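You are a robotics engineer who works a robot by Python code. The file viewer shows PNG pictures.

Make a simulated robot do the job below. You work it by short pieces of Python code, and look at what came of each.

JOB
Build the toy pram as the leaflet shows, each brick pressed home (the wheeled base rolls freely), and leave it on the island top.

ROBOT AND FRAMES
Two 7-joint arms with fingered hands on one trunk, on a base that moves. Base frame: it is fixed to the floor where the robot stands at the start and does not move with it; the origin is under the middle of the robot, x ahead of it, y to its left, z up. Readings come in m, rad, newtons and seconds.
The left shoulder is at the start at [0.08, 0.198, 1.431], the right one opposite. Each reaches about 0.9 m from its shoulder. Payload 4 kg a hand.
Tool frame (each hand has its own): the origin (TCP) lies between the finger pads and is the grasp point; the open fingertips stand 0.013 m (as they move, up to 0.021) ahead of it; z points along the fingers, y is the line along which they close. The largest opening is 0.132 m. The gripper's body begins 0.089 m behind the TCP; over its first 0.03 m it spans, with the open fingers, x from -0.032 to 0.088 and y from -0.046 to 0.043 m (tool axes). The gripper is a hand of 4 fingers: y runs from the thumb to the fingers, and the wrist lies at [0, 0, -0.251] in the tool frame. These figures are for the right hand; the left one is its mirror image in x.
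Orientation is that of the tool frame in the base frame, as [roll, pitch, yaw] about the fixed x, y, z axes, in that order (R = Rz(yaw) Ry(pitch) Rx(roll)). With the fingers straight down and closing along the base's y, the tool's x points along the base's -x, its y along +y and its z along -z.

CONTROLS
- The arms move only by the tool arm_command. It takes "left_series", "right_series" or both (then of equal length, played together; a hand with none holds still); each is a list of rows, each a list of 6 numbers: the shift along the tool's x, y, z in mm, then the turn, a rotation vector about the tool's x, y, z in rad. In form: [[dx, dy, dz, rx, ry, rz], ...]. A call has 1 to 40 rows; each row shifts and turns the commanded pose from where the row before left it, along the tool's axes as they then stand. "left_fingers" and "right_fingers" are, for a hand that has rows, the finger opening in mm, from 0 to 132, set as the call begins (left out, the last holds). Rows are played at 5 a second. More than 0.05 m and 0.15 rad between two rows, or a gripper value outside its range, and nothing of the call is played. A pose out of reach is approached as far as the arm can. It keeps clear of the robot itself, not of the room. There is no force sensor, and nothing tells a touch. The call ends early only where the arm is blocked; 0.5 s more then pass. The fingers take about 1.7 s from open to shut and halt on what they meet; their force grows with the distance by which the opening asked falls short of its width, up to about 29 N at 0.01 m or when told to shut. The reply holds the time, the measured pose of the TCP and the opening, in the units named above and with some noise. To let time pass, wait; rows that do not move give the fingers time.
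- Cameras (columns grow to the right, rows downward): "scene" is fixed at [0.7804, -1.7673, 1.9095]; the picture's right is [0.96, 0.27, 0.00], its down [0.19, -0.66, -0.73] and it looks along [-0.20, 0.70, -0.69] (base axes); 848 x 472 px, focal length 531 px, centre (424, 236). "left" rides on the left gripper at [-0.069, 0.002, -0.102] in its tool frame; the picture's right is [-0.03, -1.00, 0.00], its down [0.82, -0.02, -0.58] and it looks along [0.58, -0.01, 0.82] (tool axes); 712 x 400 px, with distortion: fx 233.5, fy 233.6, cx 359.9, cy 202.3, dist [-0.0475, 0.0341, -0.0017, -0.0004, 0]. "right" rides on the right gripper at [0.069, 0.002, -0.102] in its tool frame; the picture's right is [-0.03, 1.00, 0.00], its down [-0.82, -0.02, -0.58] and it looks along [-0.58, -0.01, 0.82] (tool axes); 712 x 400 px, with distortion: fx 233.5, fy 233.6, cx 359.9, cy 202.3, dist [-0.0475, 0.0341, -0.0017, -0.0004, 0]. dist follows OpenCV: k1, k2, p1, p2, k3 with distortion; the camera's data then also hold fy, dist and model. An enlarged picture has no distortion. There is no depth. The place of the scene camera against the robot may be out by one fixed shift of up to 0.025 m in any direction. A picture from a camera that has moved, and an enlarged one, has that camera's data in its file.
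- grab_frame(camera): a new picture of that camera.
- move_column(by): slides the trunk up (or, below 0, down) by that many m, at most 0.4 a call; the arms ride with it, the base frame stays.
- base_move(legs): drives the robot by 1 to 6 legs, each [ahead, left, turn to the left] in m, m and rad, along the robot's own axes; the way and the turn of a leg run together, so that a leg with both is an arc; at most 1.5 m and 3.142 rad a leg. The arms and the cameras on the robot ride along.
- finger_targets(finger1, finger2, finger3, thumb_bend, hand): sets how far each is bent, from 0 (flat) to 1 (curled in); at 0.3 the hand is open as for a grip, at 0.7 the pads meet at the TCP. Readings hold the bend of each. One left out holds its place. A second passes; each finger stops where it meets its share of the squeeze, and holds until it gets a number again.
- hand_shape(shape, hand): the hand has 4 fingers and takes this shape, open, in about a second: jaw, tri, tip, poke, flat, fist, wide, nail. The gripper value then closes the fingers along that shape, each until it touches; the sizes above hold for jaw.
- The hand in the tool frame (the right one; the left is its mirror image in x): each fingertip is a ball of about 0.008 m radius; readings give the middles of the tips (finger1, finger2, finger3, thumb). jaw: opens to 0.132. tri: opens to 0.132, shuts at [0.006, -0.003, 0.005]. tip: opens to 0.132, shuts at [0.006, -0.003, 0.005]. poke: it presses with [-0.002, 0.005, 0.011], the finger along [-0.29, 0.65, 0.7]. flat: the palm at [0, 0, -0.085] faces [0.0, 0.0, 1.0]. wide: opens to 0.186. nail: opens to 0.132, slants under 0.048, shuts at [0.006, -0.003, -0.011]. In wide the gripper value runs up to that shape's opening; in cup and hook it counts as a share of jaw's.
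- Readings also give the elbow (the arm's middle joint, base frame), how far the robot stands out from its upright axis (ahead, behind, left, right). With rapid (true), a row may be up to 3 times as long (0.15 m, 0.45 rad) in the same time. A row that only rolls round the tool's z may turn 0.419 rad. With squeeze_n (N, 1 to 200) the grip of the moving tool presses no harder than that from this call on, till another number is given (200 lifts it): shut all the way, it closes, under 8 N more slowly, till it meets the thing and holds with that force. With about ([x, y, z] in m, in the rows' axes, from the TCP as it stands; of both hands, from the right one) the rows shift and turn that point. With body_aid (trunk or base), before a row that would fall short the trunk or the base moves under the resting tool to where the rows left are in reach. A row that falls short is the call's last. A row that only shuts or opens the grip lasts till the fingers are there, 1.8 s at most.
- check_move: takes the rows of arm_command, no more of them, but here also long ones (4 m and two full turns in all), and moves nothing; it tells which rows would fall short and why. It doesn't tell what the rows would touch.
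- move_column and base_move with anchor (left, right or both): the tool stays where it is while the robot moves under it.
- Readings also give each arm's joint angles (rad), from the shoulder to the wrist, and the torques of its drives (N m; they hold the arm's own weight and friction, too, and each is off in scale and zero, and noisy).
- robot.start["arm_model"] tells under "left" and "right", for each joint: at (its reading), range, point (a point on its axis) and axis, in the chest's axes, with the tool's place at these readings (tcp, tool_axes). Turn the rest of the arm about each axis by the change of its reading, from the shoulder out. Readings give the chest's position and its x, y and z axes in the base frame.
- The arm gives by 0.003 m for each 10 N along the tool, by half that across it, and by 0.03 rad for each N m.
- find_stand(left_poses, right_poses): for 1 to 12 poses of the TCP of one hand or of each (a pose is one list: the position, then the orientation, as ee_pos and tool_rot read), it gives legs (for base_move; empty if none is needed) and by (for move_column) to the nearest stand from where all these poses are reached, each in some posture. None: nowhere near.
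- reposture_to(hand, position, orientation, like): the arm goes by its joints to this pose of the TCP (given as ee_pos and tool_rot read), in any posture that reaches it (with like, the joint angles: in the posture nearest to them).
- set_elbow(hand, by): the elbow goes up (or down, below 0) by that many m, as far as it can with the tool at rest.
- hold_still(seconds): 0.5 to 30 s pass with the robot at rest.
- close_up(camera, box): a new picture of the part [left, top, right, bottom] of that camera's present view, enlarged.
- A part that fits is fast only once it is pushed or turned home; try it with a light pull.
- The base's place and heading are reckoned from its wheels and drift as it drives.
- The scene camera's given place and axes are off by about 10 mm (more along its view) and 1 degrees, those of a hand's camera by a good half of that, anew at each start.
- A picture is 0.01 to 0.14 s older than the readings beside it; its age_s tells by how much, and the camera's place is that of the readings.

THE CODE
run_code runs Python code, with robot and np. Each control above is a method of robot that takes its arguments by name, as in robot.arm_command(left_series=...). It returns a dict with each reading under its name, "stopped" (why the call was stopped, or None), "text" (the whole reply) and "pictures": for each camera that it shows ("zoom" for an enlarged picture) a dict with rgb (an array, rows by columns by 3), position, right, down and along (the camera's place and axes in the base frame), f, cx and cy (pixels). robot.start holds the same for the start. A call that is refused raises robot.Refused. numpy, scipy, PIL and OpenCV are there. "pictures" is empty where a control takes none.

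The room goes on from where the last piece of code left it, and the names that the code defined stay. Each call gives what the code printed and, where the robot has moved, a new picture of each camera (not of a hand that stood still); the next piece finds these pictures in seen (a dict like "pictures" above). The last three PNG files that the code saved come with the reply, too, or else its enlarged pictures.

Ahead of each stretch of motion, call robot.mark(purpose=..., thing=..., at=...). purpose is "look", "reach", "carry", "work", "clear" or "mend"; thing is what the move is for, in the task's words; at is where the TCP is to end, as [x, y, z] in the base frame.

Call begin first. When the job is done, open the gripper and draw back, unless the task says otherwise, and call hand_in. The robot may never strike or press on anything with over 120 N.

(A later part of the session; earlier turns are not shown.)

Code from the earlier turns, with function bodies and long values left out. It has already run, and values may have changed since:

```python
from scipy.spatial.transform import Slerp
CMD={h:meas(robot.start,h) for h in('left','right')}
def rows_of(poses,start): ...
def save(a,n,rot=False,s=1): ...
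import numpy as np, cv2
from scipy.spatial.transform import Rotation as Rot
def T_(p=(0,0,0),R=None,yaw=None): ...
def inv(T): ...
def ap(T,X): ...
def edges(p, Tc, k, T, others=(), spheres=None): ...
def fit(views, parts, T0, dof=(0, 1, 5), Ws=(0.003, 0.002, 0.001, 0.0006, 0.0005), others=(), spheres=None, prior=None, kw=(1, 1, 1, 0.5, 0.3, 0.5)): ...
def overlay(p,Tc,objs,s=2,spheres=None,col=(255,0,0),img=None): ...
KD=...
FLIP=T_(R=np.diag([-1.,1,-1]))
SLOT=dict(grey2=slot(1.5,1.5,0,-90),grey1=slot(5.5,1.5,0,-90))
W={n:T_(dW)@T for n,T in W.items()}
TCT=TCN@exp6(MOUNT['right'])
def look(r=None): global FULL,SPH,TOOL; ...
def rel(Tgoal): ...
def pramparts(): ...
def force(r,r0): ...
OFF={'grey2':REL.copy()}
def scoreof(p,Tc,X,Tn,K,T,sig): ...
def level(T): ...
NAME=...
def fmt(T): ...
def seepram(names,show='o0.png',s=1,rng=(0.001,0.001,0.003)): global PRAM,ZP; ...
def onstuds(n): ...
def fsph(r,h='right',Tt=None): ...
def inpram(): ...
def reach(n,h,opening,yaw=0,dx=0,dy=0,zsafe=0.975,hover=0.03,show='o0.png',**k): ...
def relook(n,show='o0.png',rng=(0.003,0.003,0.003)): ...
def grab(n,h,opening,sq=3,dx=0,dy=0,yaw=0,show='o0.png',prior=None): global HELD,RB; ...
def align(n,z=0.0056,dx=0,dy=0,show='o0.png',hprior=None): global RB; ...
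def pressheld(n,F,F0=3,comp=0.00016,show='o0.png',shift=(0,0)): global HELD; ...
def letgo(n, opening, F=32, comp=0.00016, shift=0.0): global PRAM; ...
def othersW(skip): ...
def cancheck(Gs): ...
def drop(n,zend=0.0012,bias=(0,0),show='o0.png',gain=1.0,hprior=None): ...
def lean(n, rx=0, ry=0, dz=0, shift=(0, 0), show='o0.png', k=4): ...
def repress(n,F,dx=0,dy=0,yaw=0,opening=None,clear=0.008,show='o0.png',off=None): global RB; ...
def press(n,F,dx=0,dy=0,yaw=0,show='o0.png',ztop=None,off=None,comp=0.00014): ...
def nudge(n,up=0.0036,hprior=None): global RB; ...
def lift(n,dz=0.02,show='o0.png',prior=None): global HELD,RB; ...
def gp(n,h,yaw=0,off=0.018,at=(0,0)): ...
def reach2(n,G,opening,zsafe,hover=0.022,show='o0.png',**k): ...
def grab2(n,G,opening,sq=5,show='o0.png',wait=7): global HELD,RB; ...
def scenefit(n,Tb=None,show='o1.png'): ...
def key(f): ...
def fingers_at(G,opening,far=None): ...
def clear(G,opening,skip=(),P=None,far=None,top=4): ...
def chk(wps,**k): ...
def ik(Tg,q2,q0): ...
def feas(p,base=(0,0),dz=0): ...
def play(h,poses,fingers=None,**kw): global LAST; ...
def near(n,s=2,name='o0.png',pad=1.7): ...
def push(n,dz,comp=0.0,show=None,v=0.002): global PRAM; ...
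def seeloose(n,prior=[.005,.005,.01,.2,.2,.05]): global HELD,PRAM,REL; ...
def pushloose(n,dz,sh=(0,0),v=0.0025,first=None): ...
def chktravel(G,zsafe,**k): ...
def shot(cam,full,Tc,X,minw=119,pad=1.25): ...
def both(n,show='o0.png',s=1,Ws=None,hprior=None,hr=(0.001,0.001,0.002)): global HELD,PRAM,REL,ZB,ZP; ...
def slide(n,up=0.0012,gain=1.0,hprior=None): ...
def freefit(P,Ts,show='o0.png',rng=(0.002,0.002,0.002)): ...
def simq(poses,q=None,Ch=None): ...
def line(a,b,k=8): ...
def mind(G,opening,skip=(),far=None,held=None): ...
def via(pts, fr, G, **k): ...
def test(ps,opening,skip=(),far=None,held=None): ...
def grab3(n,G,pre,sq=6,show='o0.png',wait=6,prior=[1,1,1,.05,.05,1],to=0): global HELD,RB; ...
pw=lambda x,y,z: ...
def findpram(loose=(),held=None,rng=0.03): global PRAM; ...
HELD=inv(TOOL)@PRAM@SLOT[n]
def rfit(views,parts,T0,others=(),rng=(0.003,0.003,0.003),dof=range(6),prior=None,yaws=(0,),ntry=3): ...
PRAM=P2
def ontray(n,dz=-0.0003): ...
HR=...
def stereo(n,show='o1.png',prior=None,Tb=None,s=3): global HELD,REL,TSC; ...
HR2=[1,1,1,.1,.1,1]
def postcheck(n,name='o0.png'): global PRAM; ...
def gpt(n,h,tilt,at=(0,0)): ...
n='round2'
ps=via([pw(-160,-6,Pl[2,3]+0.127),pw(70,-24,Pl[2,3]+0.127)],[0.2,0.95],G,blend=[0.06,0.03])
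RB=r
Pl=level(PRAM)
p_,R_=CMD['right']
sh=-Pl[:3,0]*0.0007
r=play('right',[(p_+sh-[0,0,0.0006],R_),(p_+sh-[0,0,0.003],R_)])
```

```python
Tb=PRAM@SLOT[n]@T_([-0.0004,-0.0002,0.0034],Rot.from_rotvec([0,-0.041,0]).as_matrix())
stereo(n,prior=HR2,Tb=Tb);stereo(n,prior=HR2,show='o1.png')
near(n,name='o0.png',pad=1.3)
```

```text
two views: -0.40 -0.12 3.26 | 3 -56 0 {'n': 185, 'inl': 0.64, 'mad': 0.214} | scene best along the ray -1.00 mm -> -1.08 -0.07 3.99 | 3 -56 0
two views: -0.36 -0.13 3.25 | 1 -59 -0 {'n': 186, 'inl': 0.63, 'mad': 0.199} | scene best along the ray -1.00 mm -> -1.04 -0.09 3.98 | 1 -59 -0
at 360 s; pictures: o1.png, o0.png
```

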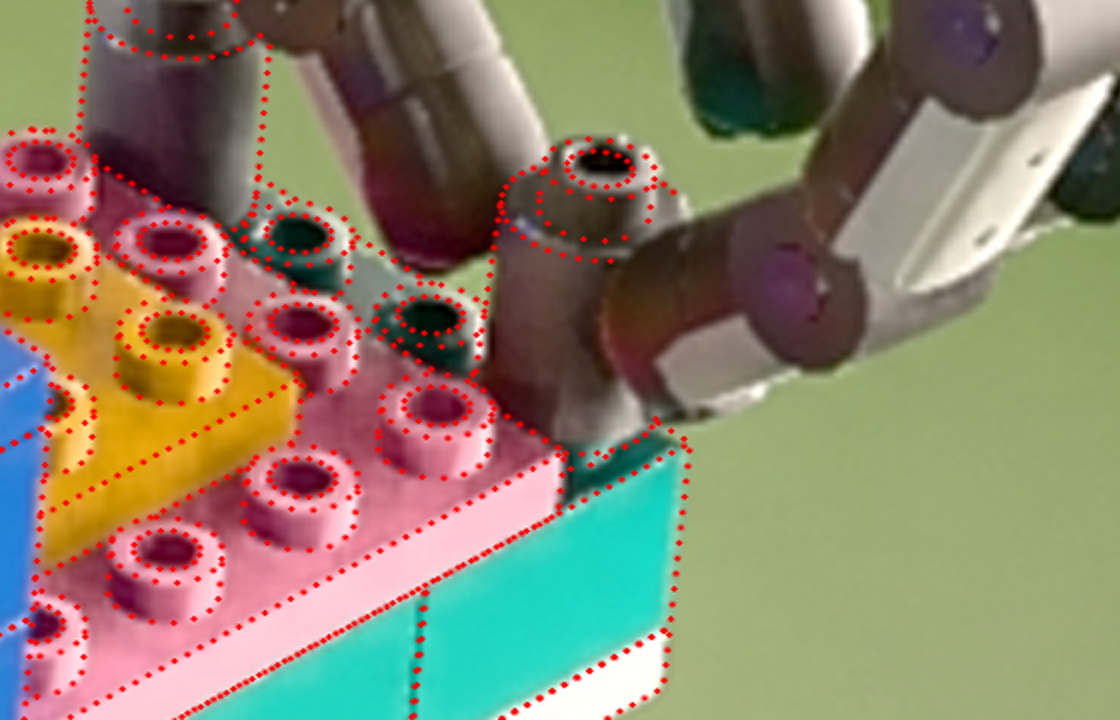

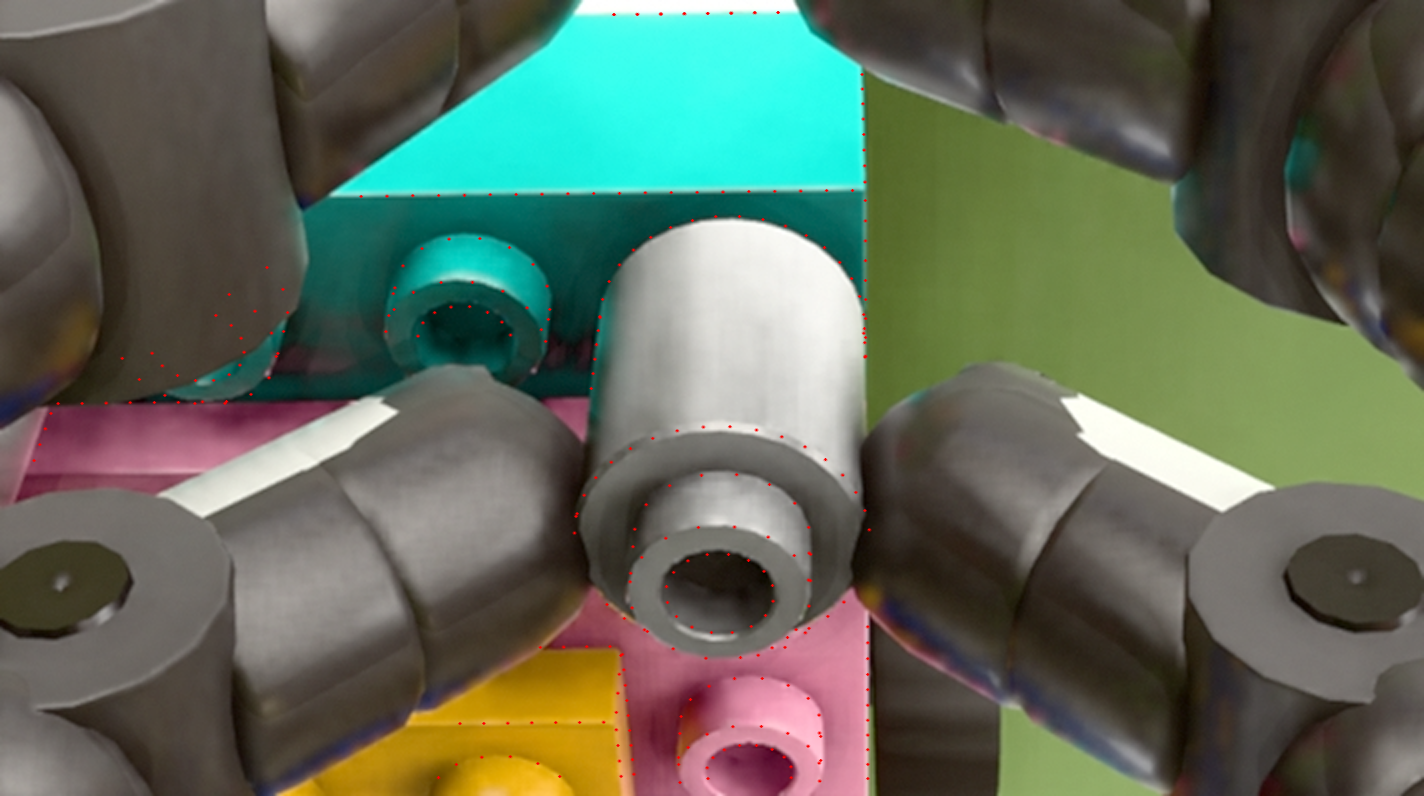

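```python
Tb=PRAM@SLOT[n]@T_([-0.00095,-0.0001,0.0039],Rot.from_rotvec([0,-0.058,0]).as_matrix());HELD=inv(TOOL)@Tb
c=rel(PRAM@SLOT[n]@T_([-0.0001,0,0.0052])@inv(HELD));p_,R_=CMD['right'];print((c[0]-p_)*1000)
robot.mark(purpose='mend',thing=NAME[n],at=(PRAM@SLOT[n]@inv(HELD))[:3,3].tolist())
r=play('right',[(p_+[0,0,0.002],R_),(c[0]+[0,0,0.0006],c[1])]);print('force',force(r,RB));RB=r
look();H0=HELD.copy();both(n,hprior=HR);stereo(n,prior=HR2,Tb=TOOL@H0)
```

```text
[-0.99908799 -1.69336228  2.3258113 ]
right t 360.7 pos [ 0.6123 -0.4105  0.9875] err mm [-0.5  0.4  1.9] rot err [-0.0031  0.0033 -0.0034] open 0.0144 stop None
force 0.9
pram shift 0.40 -0.47 0.31 | -1 -1 -0 {'n': 2071, 'inl': 0.82, 'mad': 0.128}
held -16.38 -0.10 19.64 | 4 50 -4 {'n': 94, 'inl': 0.94, 'mad': 0.041}
round2 from its seat: -0.01 -0.87 6.14 | -6 23 -1
two views: 0.20 -0.87 5.60 | -3 39 -1 {'n': 187, 'inl': 0.65, 'mad': 0.138} | scene best along the ray -0.25 mm -> 0.04 -0.86 5.79 | -3 39 -1
at 361 s; pictures: scene, right, o0.png, o1.png
```

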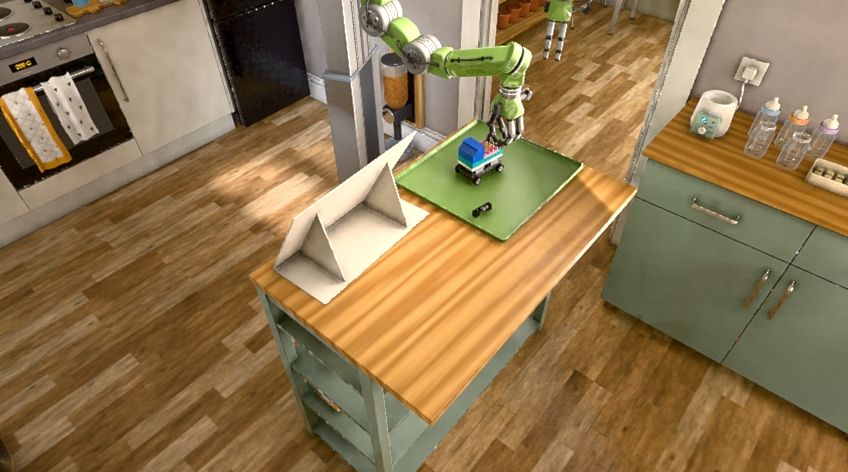

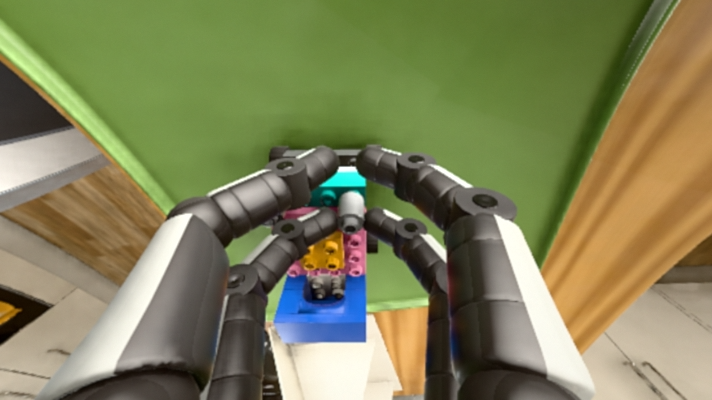

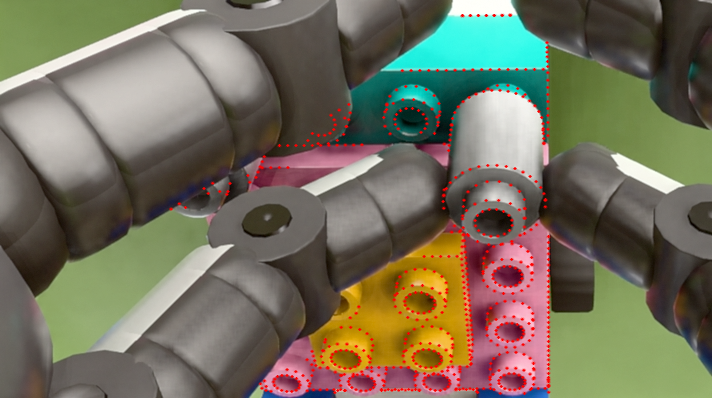

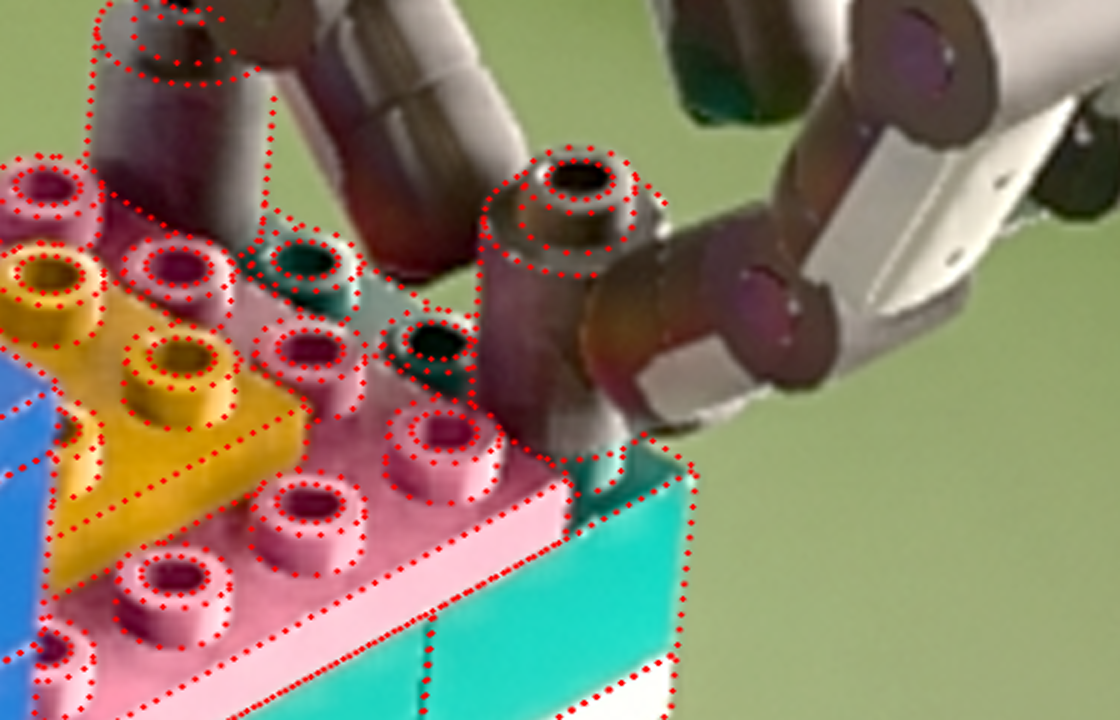

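```python
S=PRAM@SLOT[n];p_,R_=CMD['right'];sh=S[:3,1]*0.0007
robot.mark(purpose='carry',thing=NAME[n],at=(S@inv(HELD))[:3,3].tolist())
r=play('right',[(p_+sh-[0,0,0.0004],R_),(p_+sh-[0,0,0.0024],R_)]);print('force',force(r,RB))
look();H0=HELD.copy();both(n,hprior=HR);stereo(n,prior=HR2,Tb=TOOL@H0)
```

```text
right t 361.6 pos [ 0.6133 -0.4103  0.9851] err mm [-0.1  1.   1.9] rot err [-0.0048  0.0044 -0.0034] open 0.0144 stop None
force -0.0
pram shift 0.11 0.25 0.13 | -1 -2 -0 {'n': 2050, 'inl': 0.81, 'mad': 0.128}
held -16.94 -0.15 20.79 | 2 76 -4 {'n': 93, 'inl': 0.94, 'mad': 0.09}
round2 from its seat: 0.68 -0.02 2.43 | -4 48 -1
two views: 0.47 0.00 2.76 | -7 43 -1 {'n': 181, 'inl': 0.61, 'mad': 0.155} | scene best along the ray -0.75 mm -> -0.01 0.04 3.35 | -7 43 -1
at 362 s; pictures: scene, o0.png, o1.png
```

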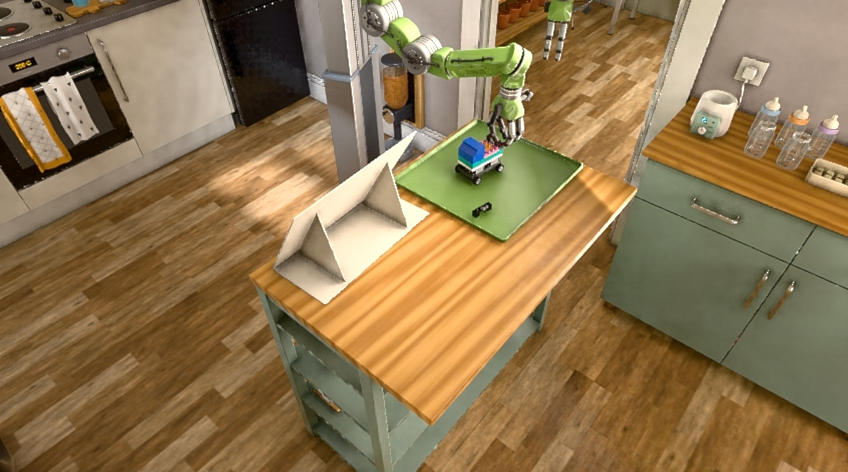

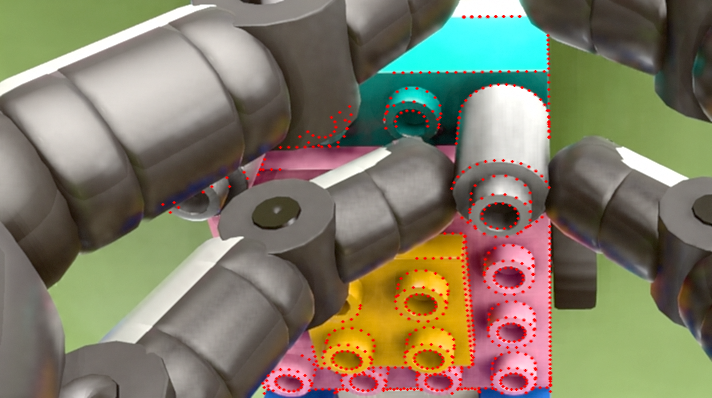

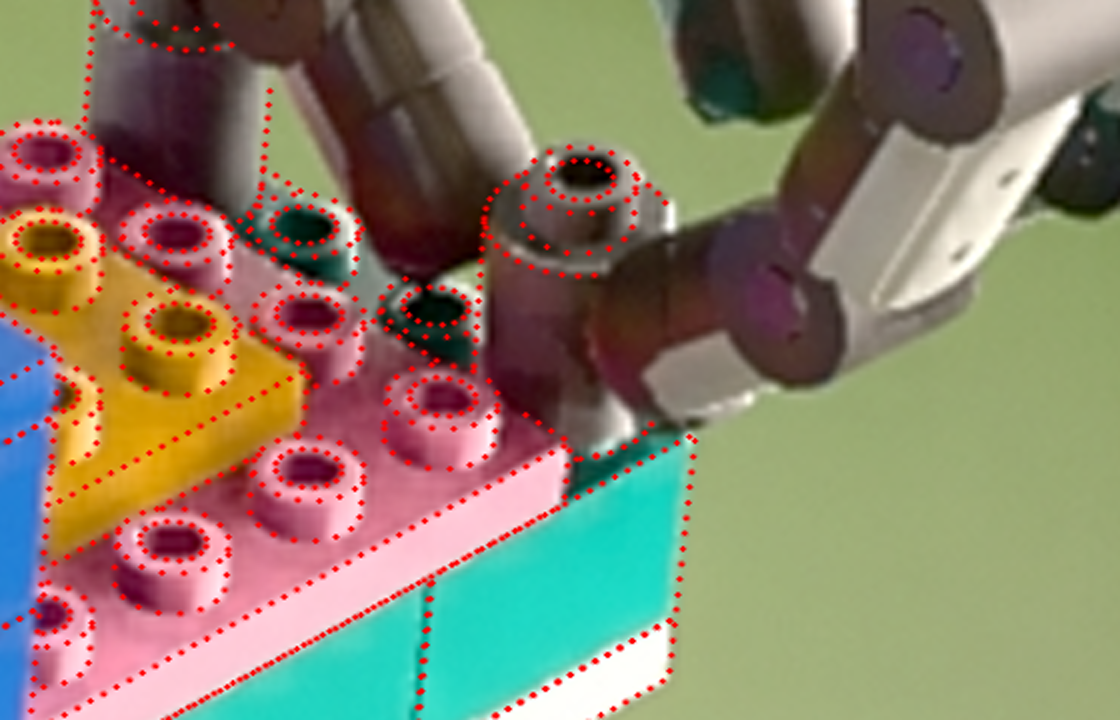

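```python
Pl=level(PRAM);p_,R_=CMD['right'];robot.mark(purpose='work',thing=NAME[n],at=(TOOL[:3,3]-[0,0,0.0033]).tolist())
sh=Pl[:3,0]*0.0003
r=play('right',[(p_+sh*(i+1)/3-[0,0,0.0018*(i+1)],R_) for i in range(3)]);print('force',force(r,RB),(np.array(r['right_fingertips'])*1000).round(1).tolist())
look();findpram(held=n);T=postcheck(n);stereo(n,prior=HR2,Tb=T)
```

```text
right t 362.5 pos [ 0.6132 -0.4116  0.9805] err mm [-0.3 -0.6  2.7] rot err [-0.0048  0.0044 -0.0034] open 0.0144 stop None
force 2.8 [[18.9, 11.1, 3.4], [-17.5, 13.6, 4.7], [-17.6, -14.3, 4.0], [17.1, -12.1, 4.3]]
roll search: dx 1 dy 0 mm, score 0.331; next best 0.142 at 9
on its stud: 0.00 0.03 0.32 | -4 22 0 {'n': 107, 'inl': 0.75, 'mad': 0.08} {'n': 1370, 'inl': 0.74, 'mad': 0.155}
two views: -0.04 0.02 0.01 | -7 42 0 {'n': 182, 'inl': 0.58, 'mad': 0.154} | scene best along the ray -1.00 mm -> -0.66 0.07 0.79 | -7 42 0
at 363 s; pictures: scene, right, o0.png, o1.png
```

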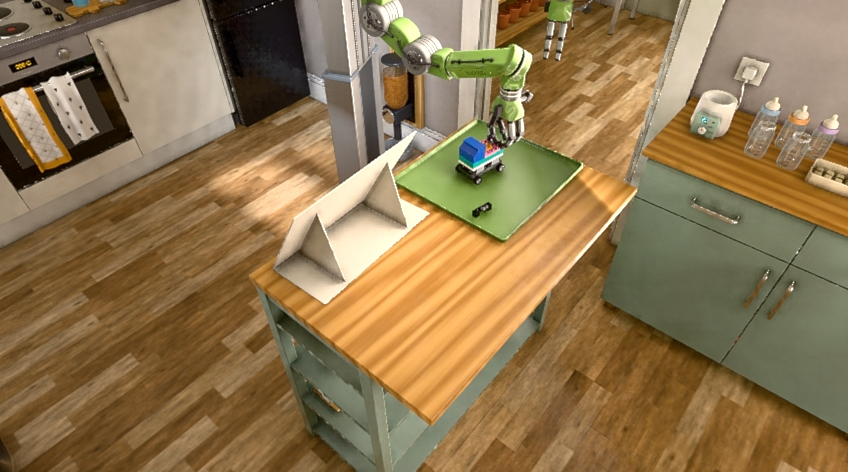

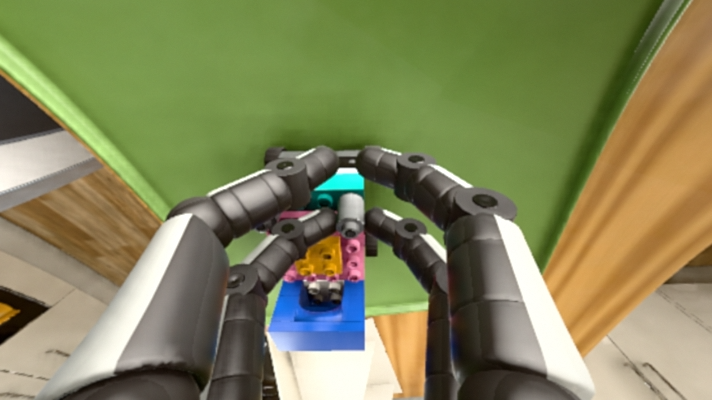

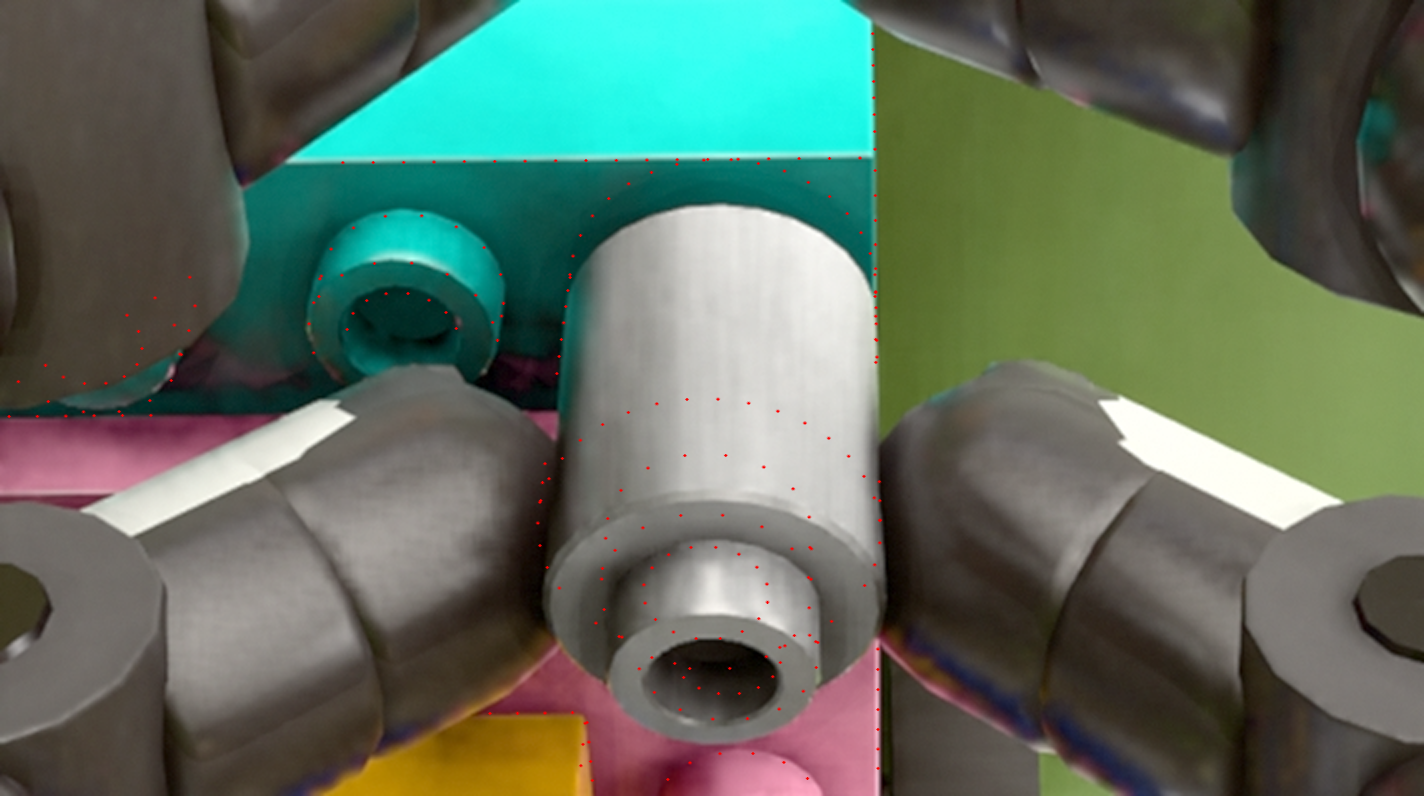

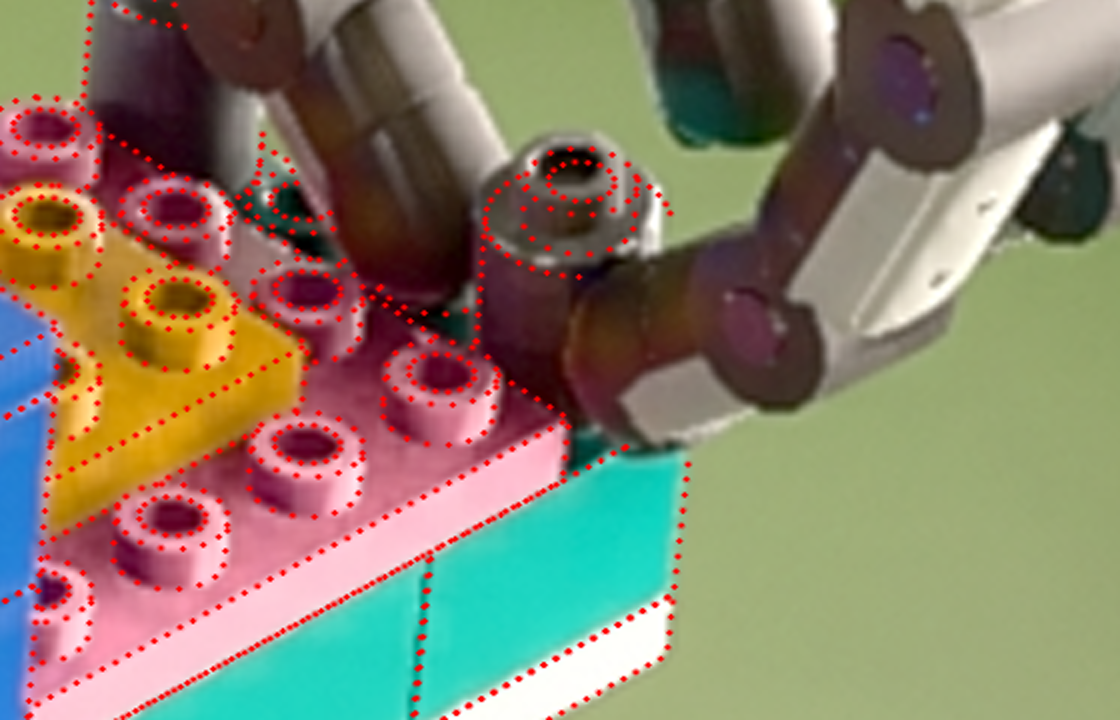

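```python
def postfit(n,name='o0.png'):
    Tc=TOOL@TCT;k=KD[n];S=PRAM@SLOT[n];X=ap(S,[[0,0,0],[0,0,0.027],[0,0,-0.01]]);z=shot('right',FULL,Tc,X,minw=119);out=[]
    for zz in np.arange(-0.0005,0.0046,0.0005):
        for ty in np.arange(-0.15,0.21,0.025):
            T=S@T_([0,0,zz],Rot.from_rotvec([0,ty,0]).as_matrix());out.append((float(scoreof(z,Tc,*edges(z,Tc,k,T,(),SPH),T,1.0).mean()),zz,ty))
    out.sort(reverse=True);print([(round(a,2),round(b*1000,1),round(c,3)) for a,b,c in out[:4]]);_,zz,ty=out[0]
    T,ib=fit([(z,Tc)],[(k,np.eye(4))],S@T_([0,0,zz],Rot.from_rotvec([0,ty,0]).as_matrix()),dof=(1,2,3,4),Ws=(0.0008,0.0006,0.0005),spheres=SPH,prior=[1,1,1,.1,.1,1])
    print('on its stud:',fmt(inv(S)@T),ib);save(overlay(z,Tc,[(kk,PRAM@T_2) for kk,T_2 in pramparts()]+[(k,T)],spheres=SPH,s=2),name);return T
T=postfit(n);stereo(n,prior=HR2,Tb=T);print(fmt(T_(HELD[:3,3],HELD[:3,:3]@FLIP[:3,:3])))
```

```text
[(0.45, np.float64(2.0), np.float64(0.175)), (0.42, np.float64(1.5), np.float64(0.175)), (0.4, np.float64(2.0), np.float64(0.15)), (0.4, np.float64(1.5), np.float64(0.2))]
on its stud: 0.05 -0.01 2.33 | -13 143 1 {'n': 108, 'inl': 0.97, 'mad': 0.117}
two views: 0.07 0.01 2.54 | -13 132 1 {'n': 192, 'inl': 0.73, 'mad': 0.128} | scene best along the ray -0.25 mm -> -0.09 0.02 2.73 | -13 132 1
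-14.70 -0.28 16.61 | 11 160 -5
at 363 s; pictures: o0.png, o1.png
```

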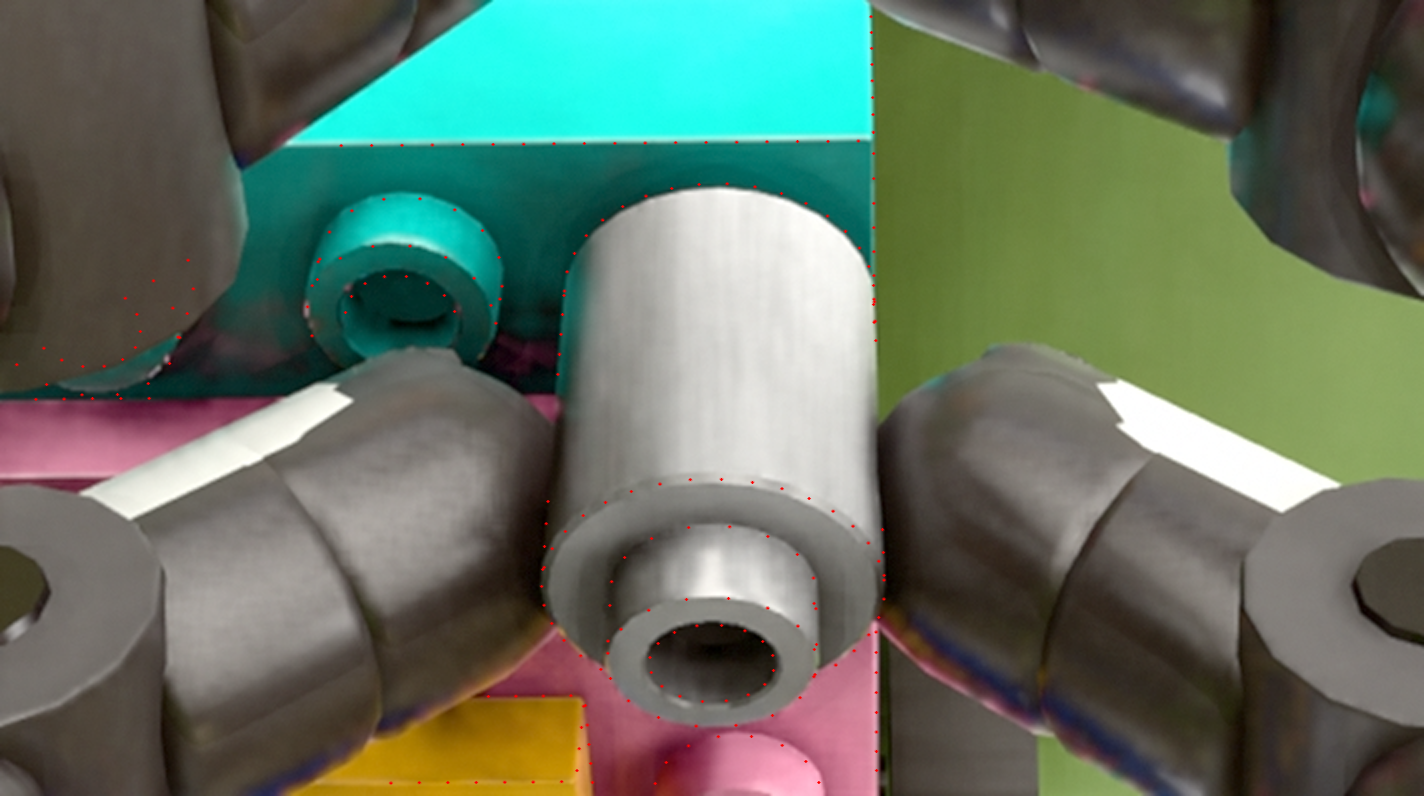

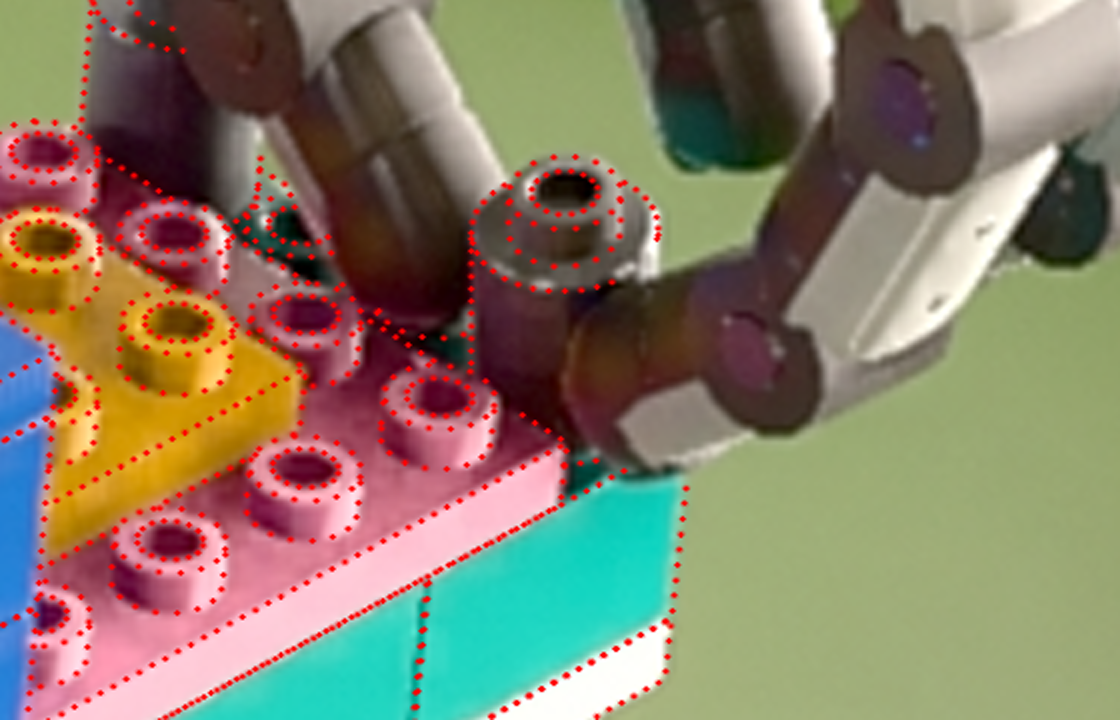

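```python
S=PRAM@SLOT[n];Tb=TOOL@HELD;goal=S@T_([-0.0003,0,0.0024],Rot.from_rotvec([0,0.02,0]).as_matrix())
c=rel(goal@inv(HELD));p_,R_=CMD['right'];print((c[0]-p_)*1000,Rot.from_matrix(c[1]@R_.T).as_rotvec())
ps=[(p_,R_)]+[(p_+(c[0]-p_)*f,Slerp([0,1],Rot.from_matrix([R_,c[1]]))(f).as_matrix()) for f in (0.33,0.67,1.0)]
print(robot.check_move(right_series=rows_of(ps,CMD['right']))['text'][:60])
robot.mark(purpose='mend',thing=NAME[n],at=(S@inv(HELD))[:3,3].tolist())
r=play('right',ps,squeeze_n=7);print('force',force(r,RB),(np.array(r['right_fingertips'])*1000).round(1).tolist())
look();findpram(held=n);both(n,hprior=HR2,show=None);T=postfit(n);stereo(n,prior=HR2,Tb=T);print(fmt(T_(HELD[:3,3],HELD[:3,:3]@FLIP[:3,:3])))
```

```text
[ 1.01615803  1.85216571 -1.92047574] [-0.10079071  0.05145829 -0.00168035]
every row is in reach
right fingertips at the last pose, as 
right t 363.7 pos [ 0.6147 -0.4089  0.9784] err mm [0.1 0.3 2.5] rot err [-0.0059 -0.0014 -0.0021] open 0.0127 stop None
force 1.2 [[18.6, 6.1, 1.2], [-18.2, 12.8, 3.7], [-18.1, -12.7, 4.2], [18.5, -8.3, 3.1]]
roll search: dx 3 dy 0 mm, score 0.308; next best 0.148 at 9
pram shift 0.19 0.01 0.07 | -1 -2 1 {'n': 1829, 'inl': 0.81, 'mad': 0.113}
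held -14.08 -0.28 16.35 | 15 234 -5 {'n': 99, 'inl': 0.97, 'mad': 0.098}
round2 from its seat: 1.02 -0.02 1.77 | 1 96 0
[(0.43, np.float64(2.0), np.float64(0.15)), (0.42, np.float64(3.5), np.float64(0.05)), (0.41, np.float64(2.5), np.float64(0.1)), (0.41, np.float64(3.0), np.float64(0.075))]
on its stud: 0.06 0.00 2.45 | 1 110 -0 {'n': 107, 'inl': 0.97, 'mad': 0.133}
two views: 0.38 -0.01 2.57 | 1 79 -0 {'n': 188, 'inl': 0.73, 'mad': 0.124} | scene best along the ray -0.25 mm -> 0.20 -0.00 2.75 | 1 79 -0
-13.56 -0.26 15.46 | 15 217 -4
at 364 s; pictures: scene, right, o0.png, o1.png
```

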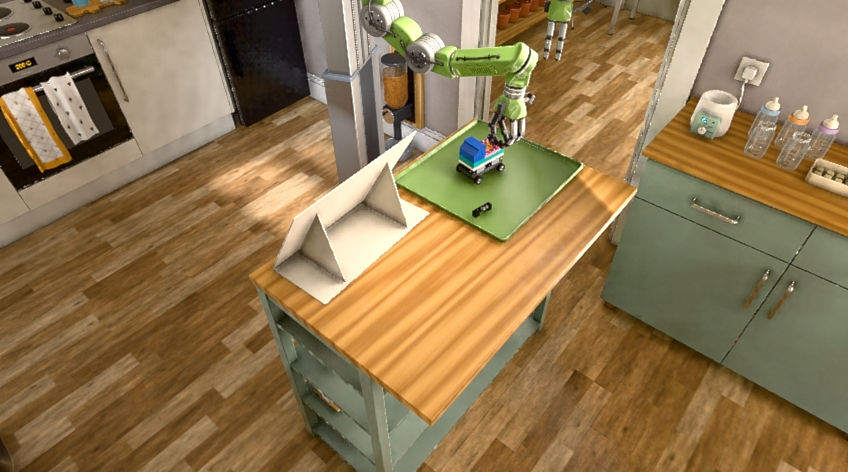

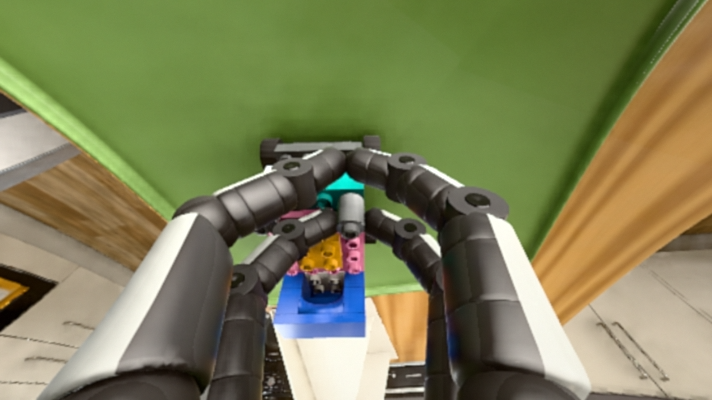

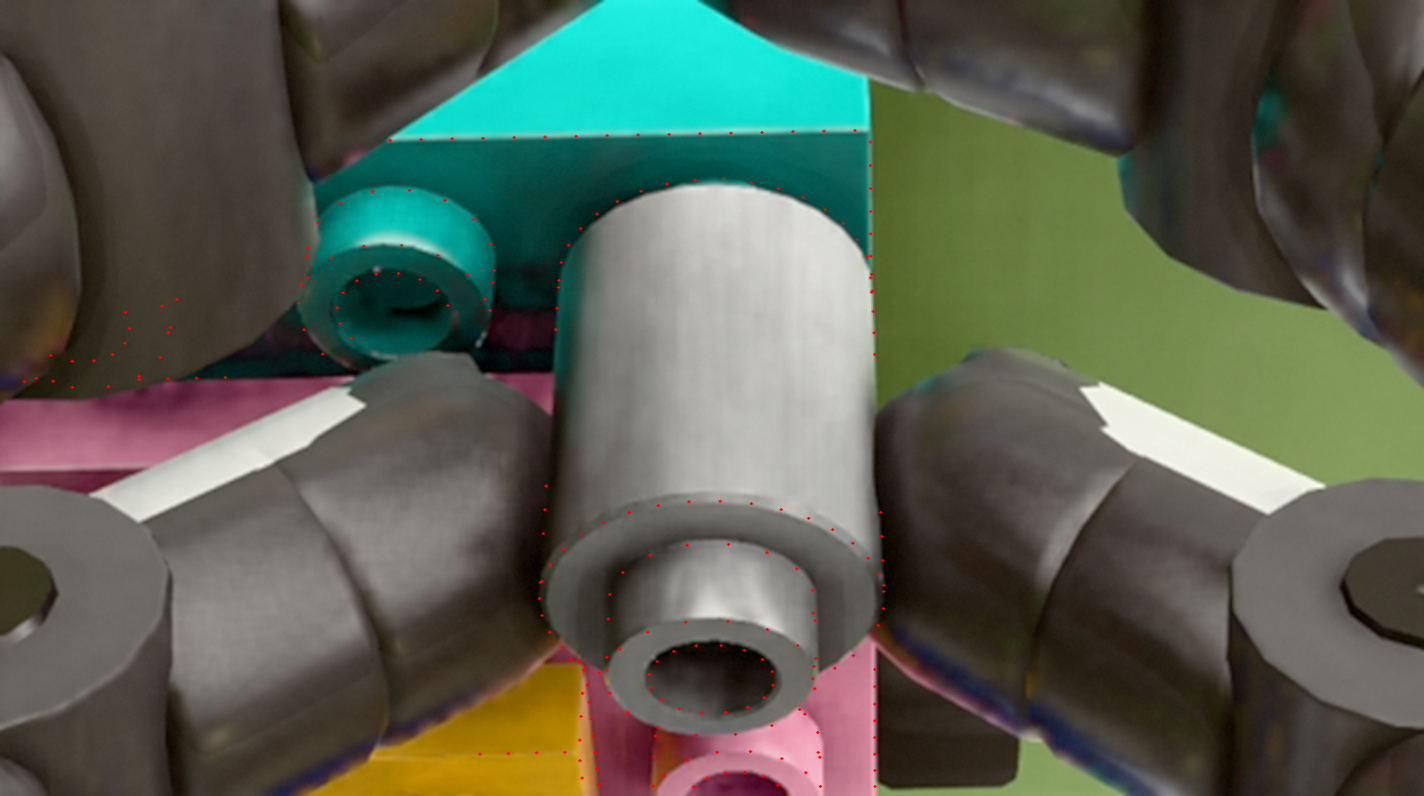

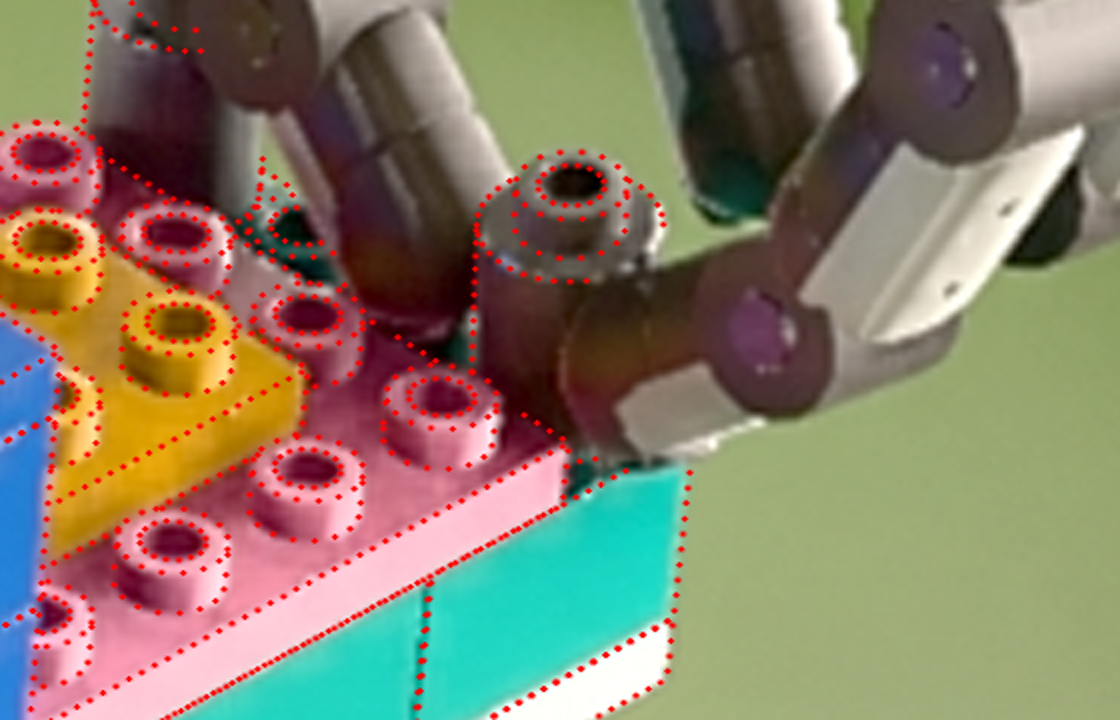

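```python
Pl=level(PRAM);S=Pl@SLOT[n];REL=T_([0.0001,0,0.0026],Rot.from_rotvec([0,0.09,0]).as_matrix());OFF[n]=REL.copy()
top=ap(S@REL,[0,0,0.0232]);Rv=(Pl@T_([0,0,0]))[:3,:3]@np.diag([1,-1,-1.0]);tipl=np.array([-0.018,-0.0188,0.005])
ball=top+[0,0,0.0085+0.0035]+Pl[:3,0]*0.0008;G=T_(ball-Rv@tipl,Rv)
mid=T_(ball-Pl[:3,0]*0.0008-Rv@np.array([-0.018,0,0.005]),Rv)
c1=rel(mid);c2=rel(G);p_,R_=CMD['right'];sl=Slerp([0,1],Rot.from_matrix([R_,c2[1]]))
pv=np.array([-0.018,0,0.004]);a0=p_+R_@pv;a1=c1[0]+c1[1]@pv;a2=c2[0]+c2[1]@pv
def pose_at(a,f):R=sl(f).as_matrix();return (a-R@pv,R)
ps=[(p_,R_)]*2+[pose_at(a0+(a1-a0)*0.3,0.2),pose_at(a0+(a1-a0)*0.8,0.6),pose_at(a1+(a2-a1)*0.2+[0,0,0.001],0.9),pose_at(a1+(a2-a1)*0.75+[0,0,0.001],1),c2]
print((ap(inv(S),np.array([p+R@pv+TOOL[:3,3]-p_ for p,R in ps]))*1000).round(1))
print(robot.check_move(right_series=rows_of(ps,CMD['right']))['text'][:40])
robot.mark(purpose='mend',thing=NAME[n],at=G[:3,3].tolist())
r=play('right',ps,fingers=22,squeeze_n=8);RB=r;print((np.array(r['right_fingertips'])*1000).round(1).tolist())
HELD=inv(TOOL)@S@REL;look();HELD=inv(TOOL)@S@REL;findpram(held=n);HELD=inv(TOOL)@PRAM@SLOT[n]@REL;both(n,hprior=HR2,show=None);T=postfit(n);stereo(n,prior=HR2,Tb=T)
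print('ball from the seat',ap(inv(PRAM@SLOT[n])@TOOL,np.array(r['right_fingertips'])[2])*1000,'top',ap(REL,[0,0,0.0232])*1000)
```

```text
[[ 3.3  0.  14.6]
 [ 3.3  0.  14.6]
 [ 3.   0.  21.8]
 [ 2.5  0.1 33.8]
 [ 2.1  3.9 39.6]
 [ 1.7 14.2 39.6]
 [ 1.5 18.9 38.5]]
every row is in reach
right fingertips a
right t 366.2 pos [ 0.6303 -0.4182  1.0039] err mm [-0.8  0.3  1.5] rot err [-0.0063  0.0013  0.0045] open 0.0214 stop None
[[18.0, 18.5, 5.0], [-17.7, 19.0, 5.3], [-18.0, -18.5, 4.2], [18.3, -19.4, 6.4]]
roll search: dx 0 dy 0 mm, score 0.452; next best 0.383 at 7
pram shift -2.68 0.52 -1.07 | -1 0 1 {'n': 3538, 'inl': 0.72, 'mad': 0.154}
held -18.25 -19.25 40.69 | -7 106 5 {'n': 84, 'inl': 0.94, 'mad': 0.051}
round2 from its seat: 0.09 -0.01 2.43 | 4 104 -2
[(0.6, np.float64(2.0), np.float64(0.1)), (0.6, np.float64(1.5), np.float64(0.15)), (0.58, np.float64(1.5), np.float64(0.125)), (0.58, np.float64(3.5), np.float64(0.075))]
on its stud: 0.05 -0.01 2.51 | 5 104 -0 {'n': 84, 'inl': 0.95, 'mad': 0.049}
two views: -0.25 0.10 3.22 | 2 88 -0 {'n': 191, 'inl': 0.75, 'mad': 0.163} | scene best along the ray 0.50 mm -> 0.02 0.02 2.80 | 2 88 -0
ball from the seat [-0.24148687  0.8369003  38.91121308] top [ 1.77954105  0.05771727 26.32602785]
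at 366 s; pictures: scene, right, o0.png, o1.png
```

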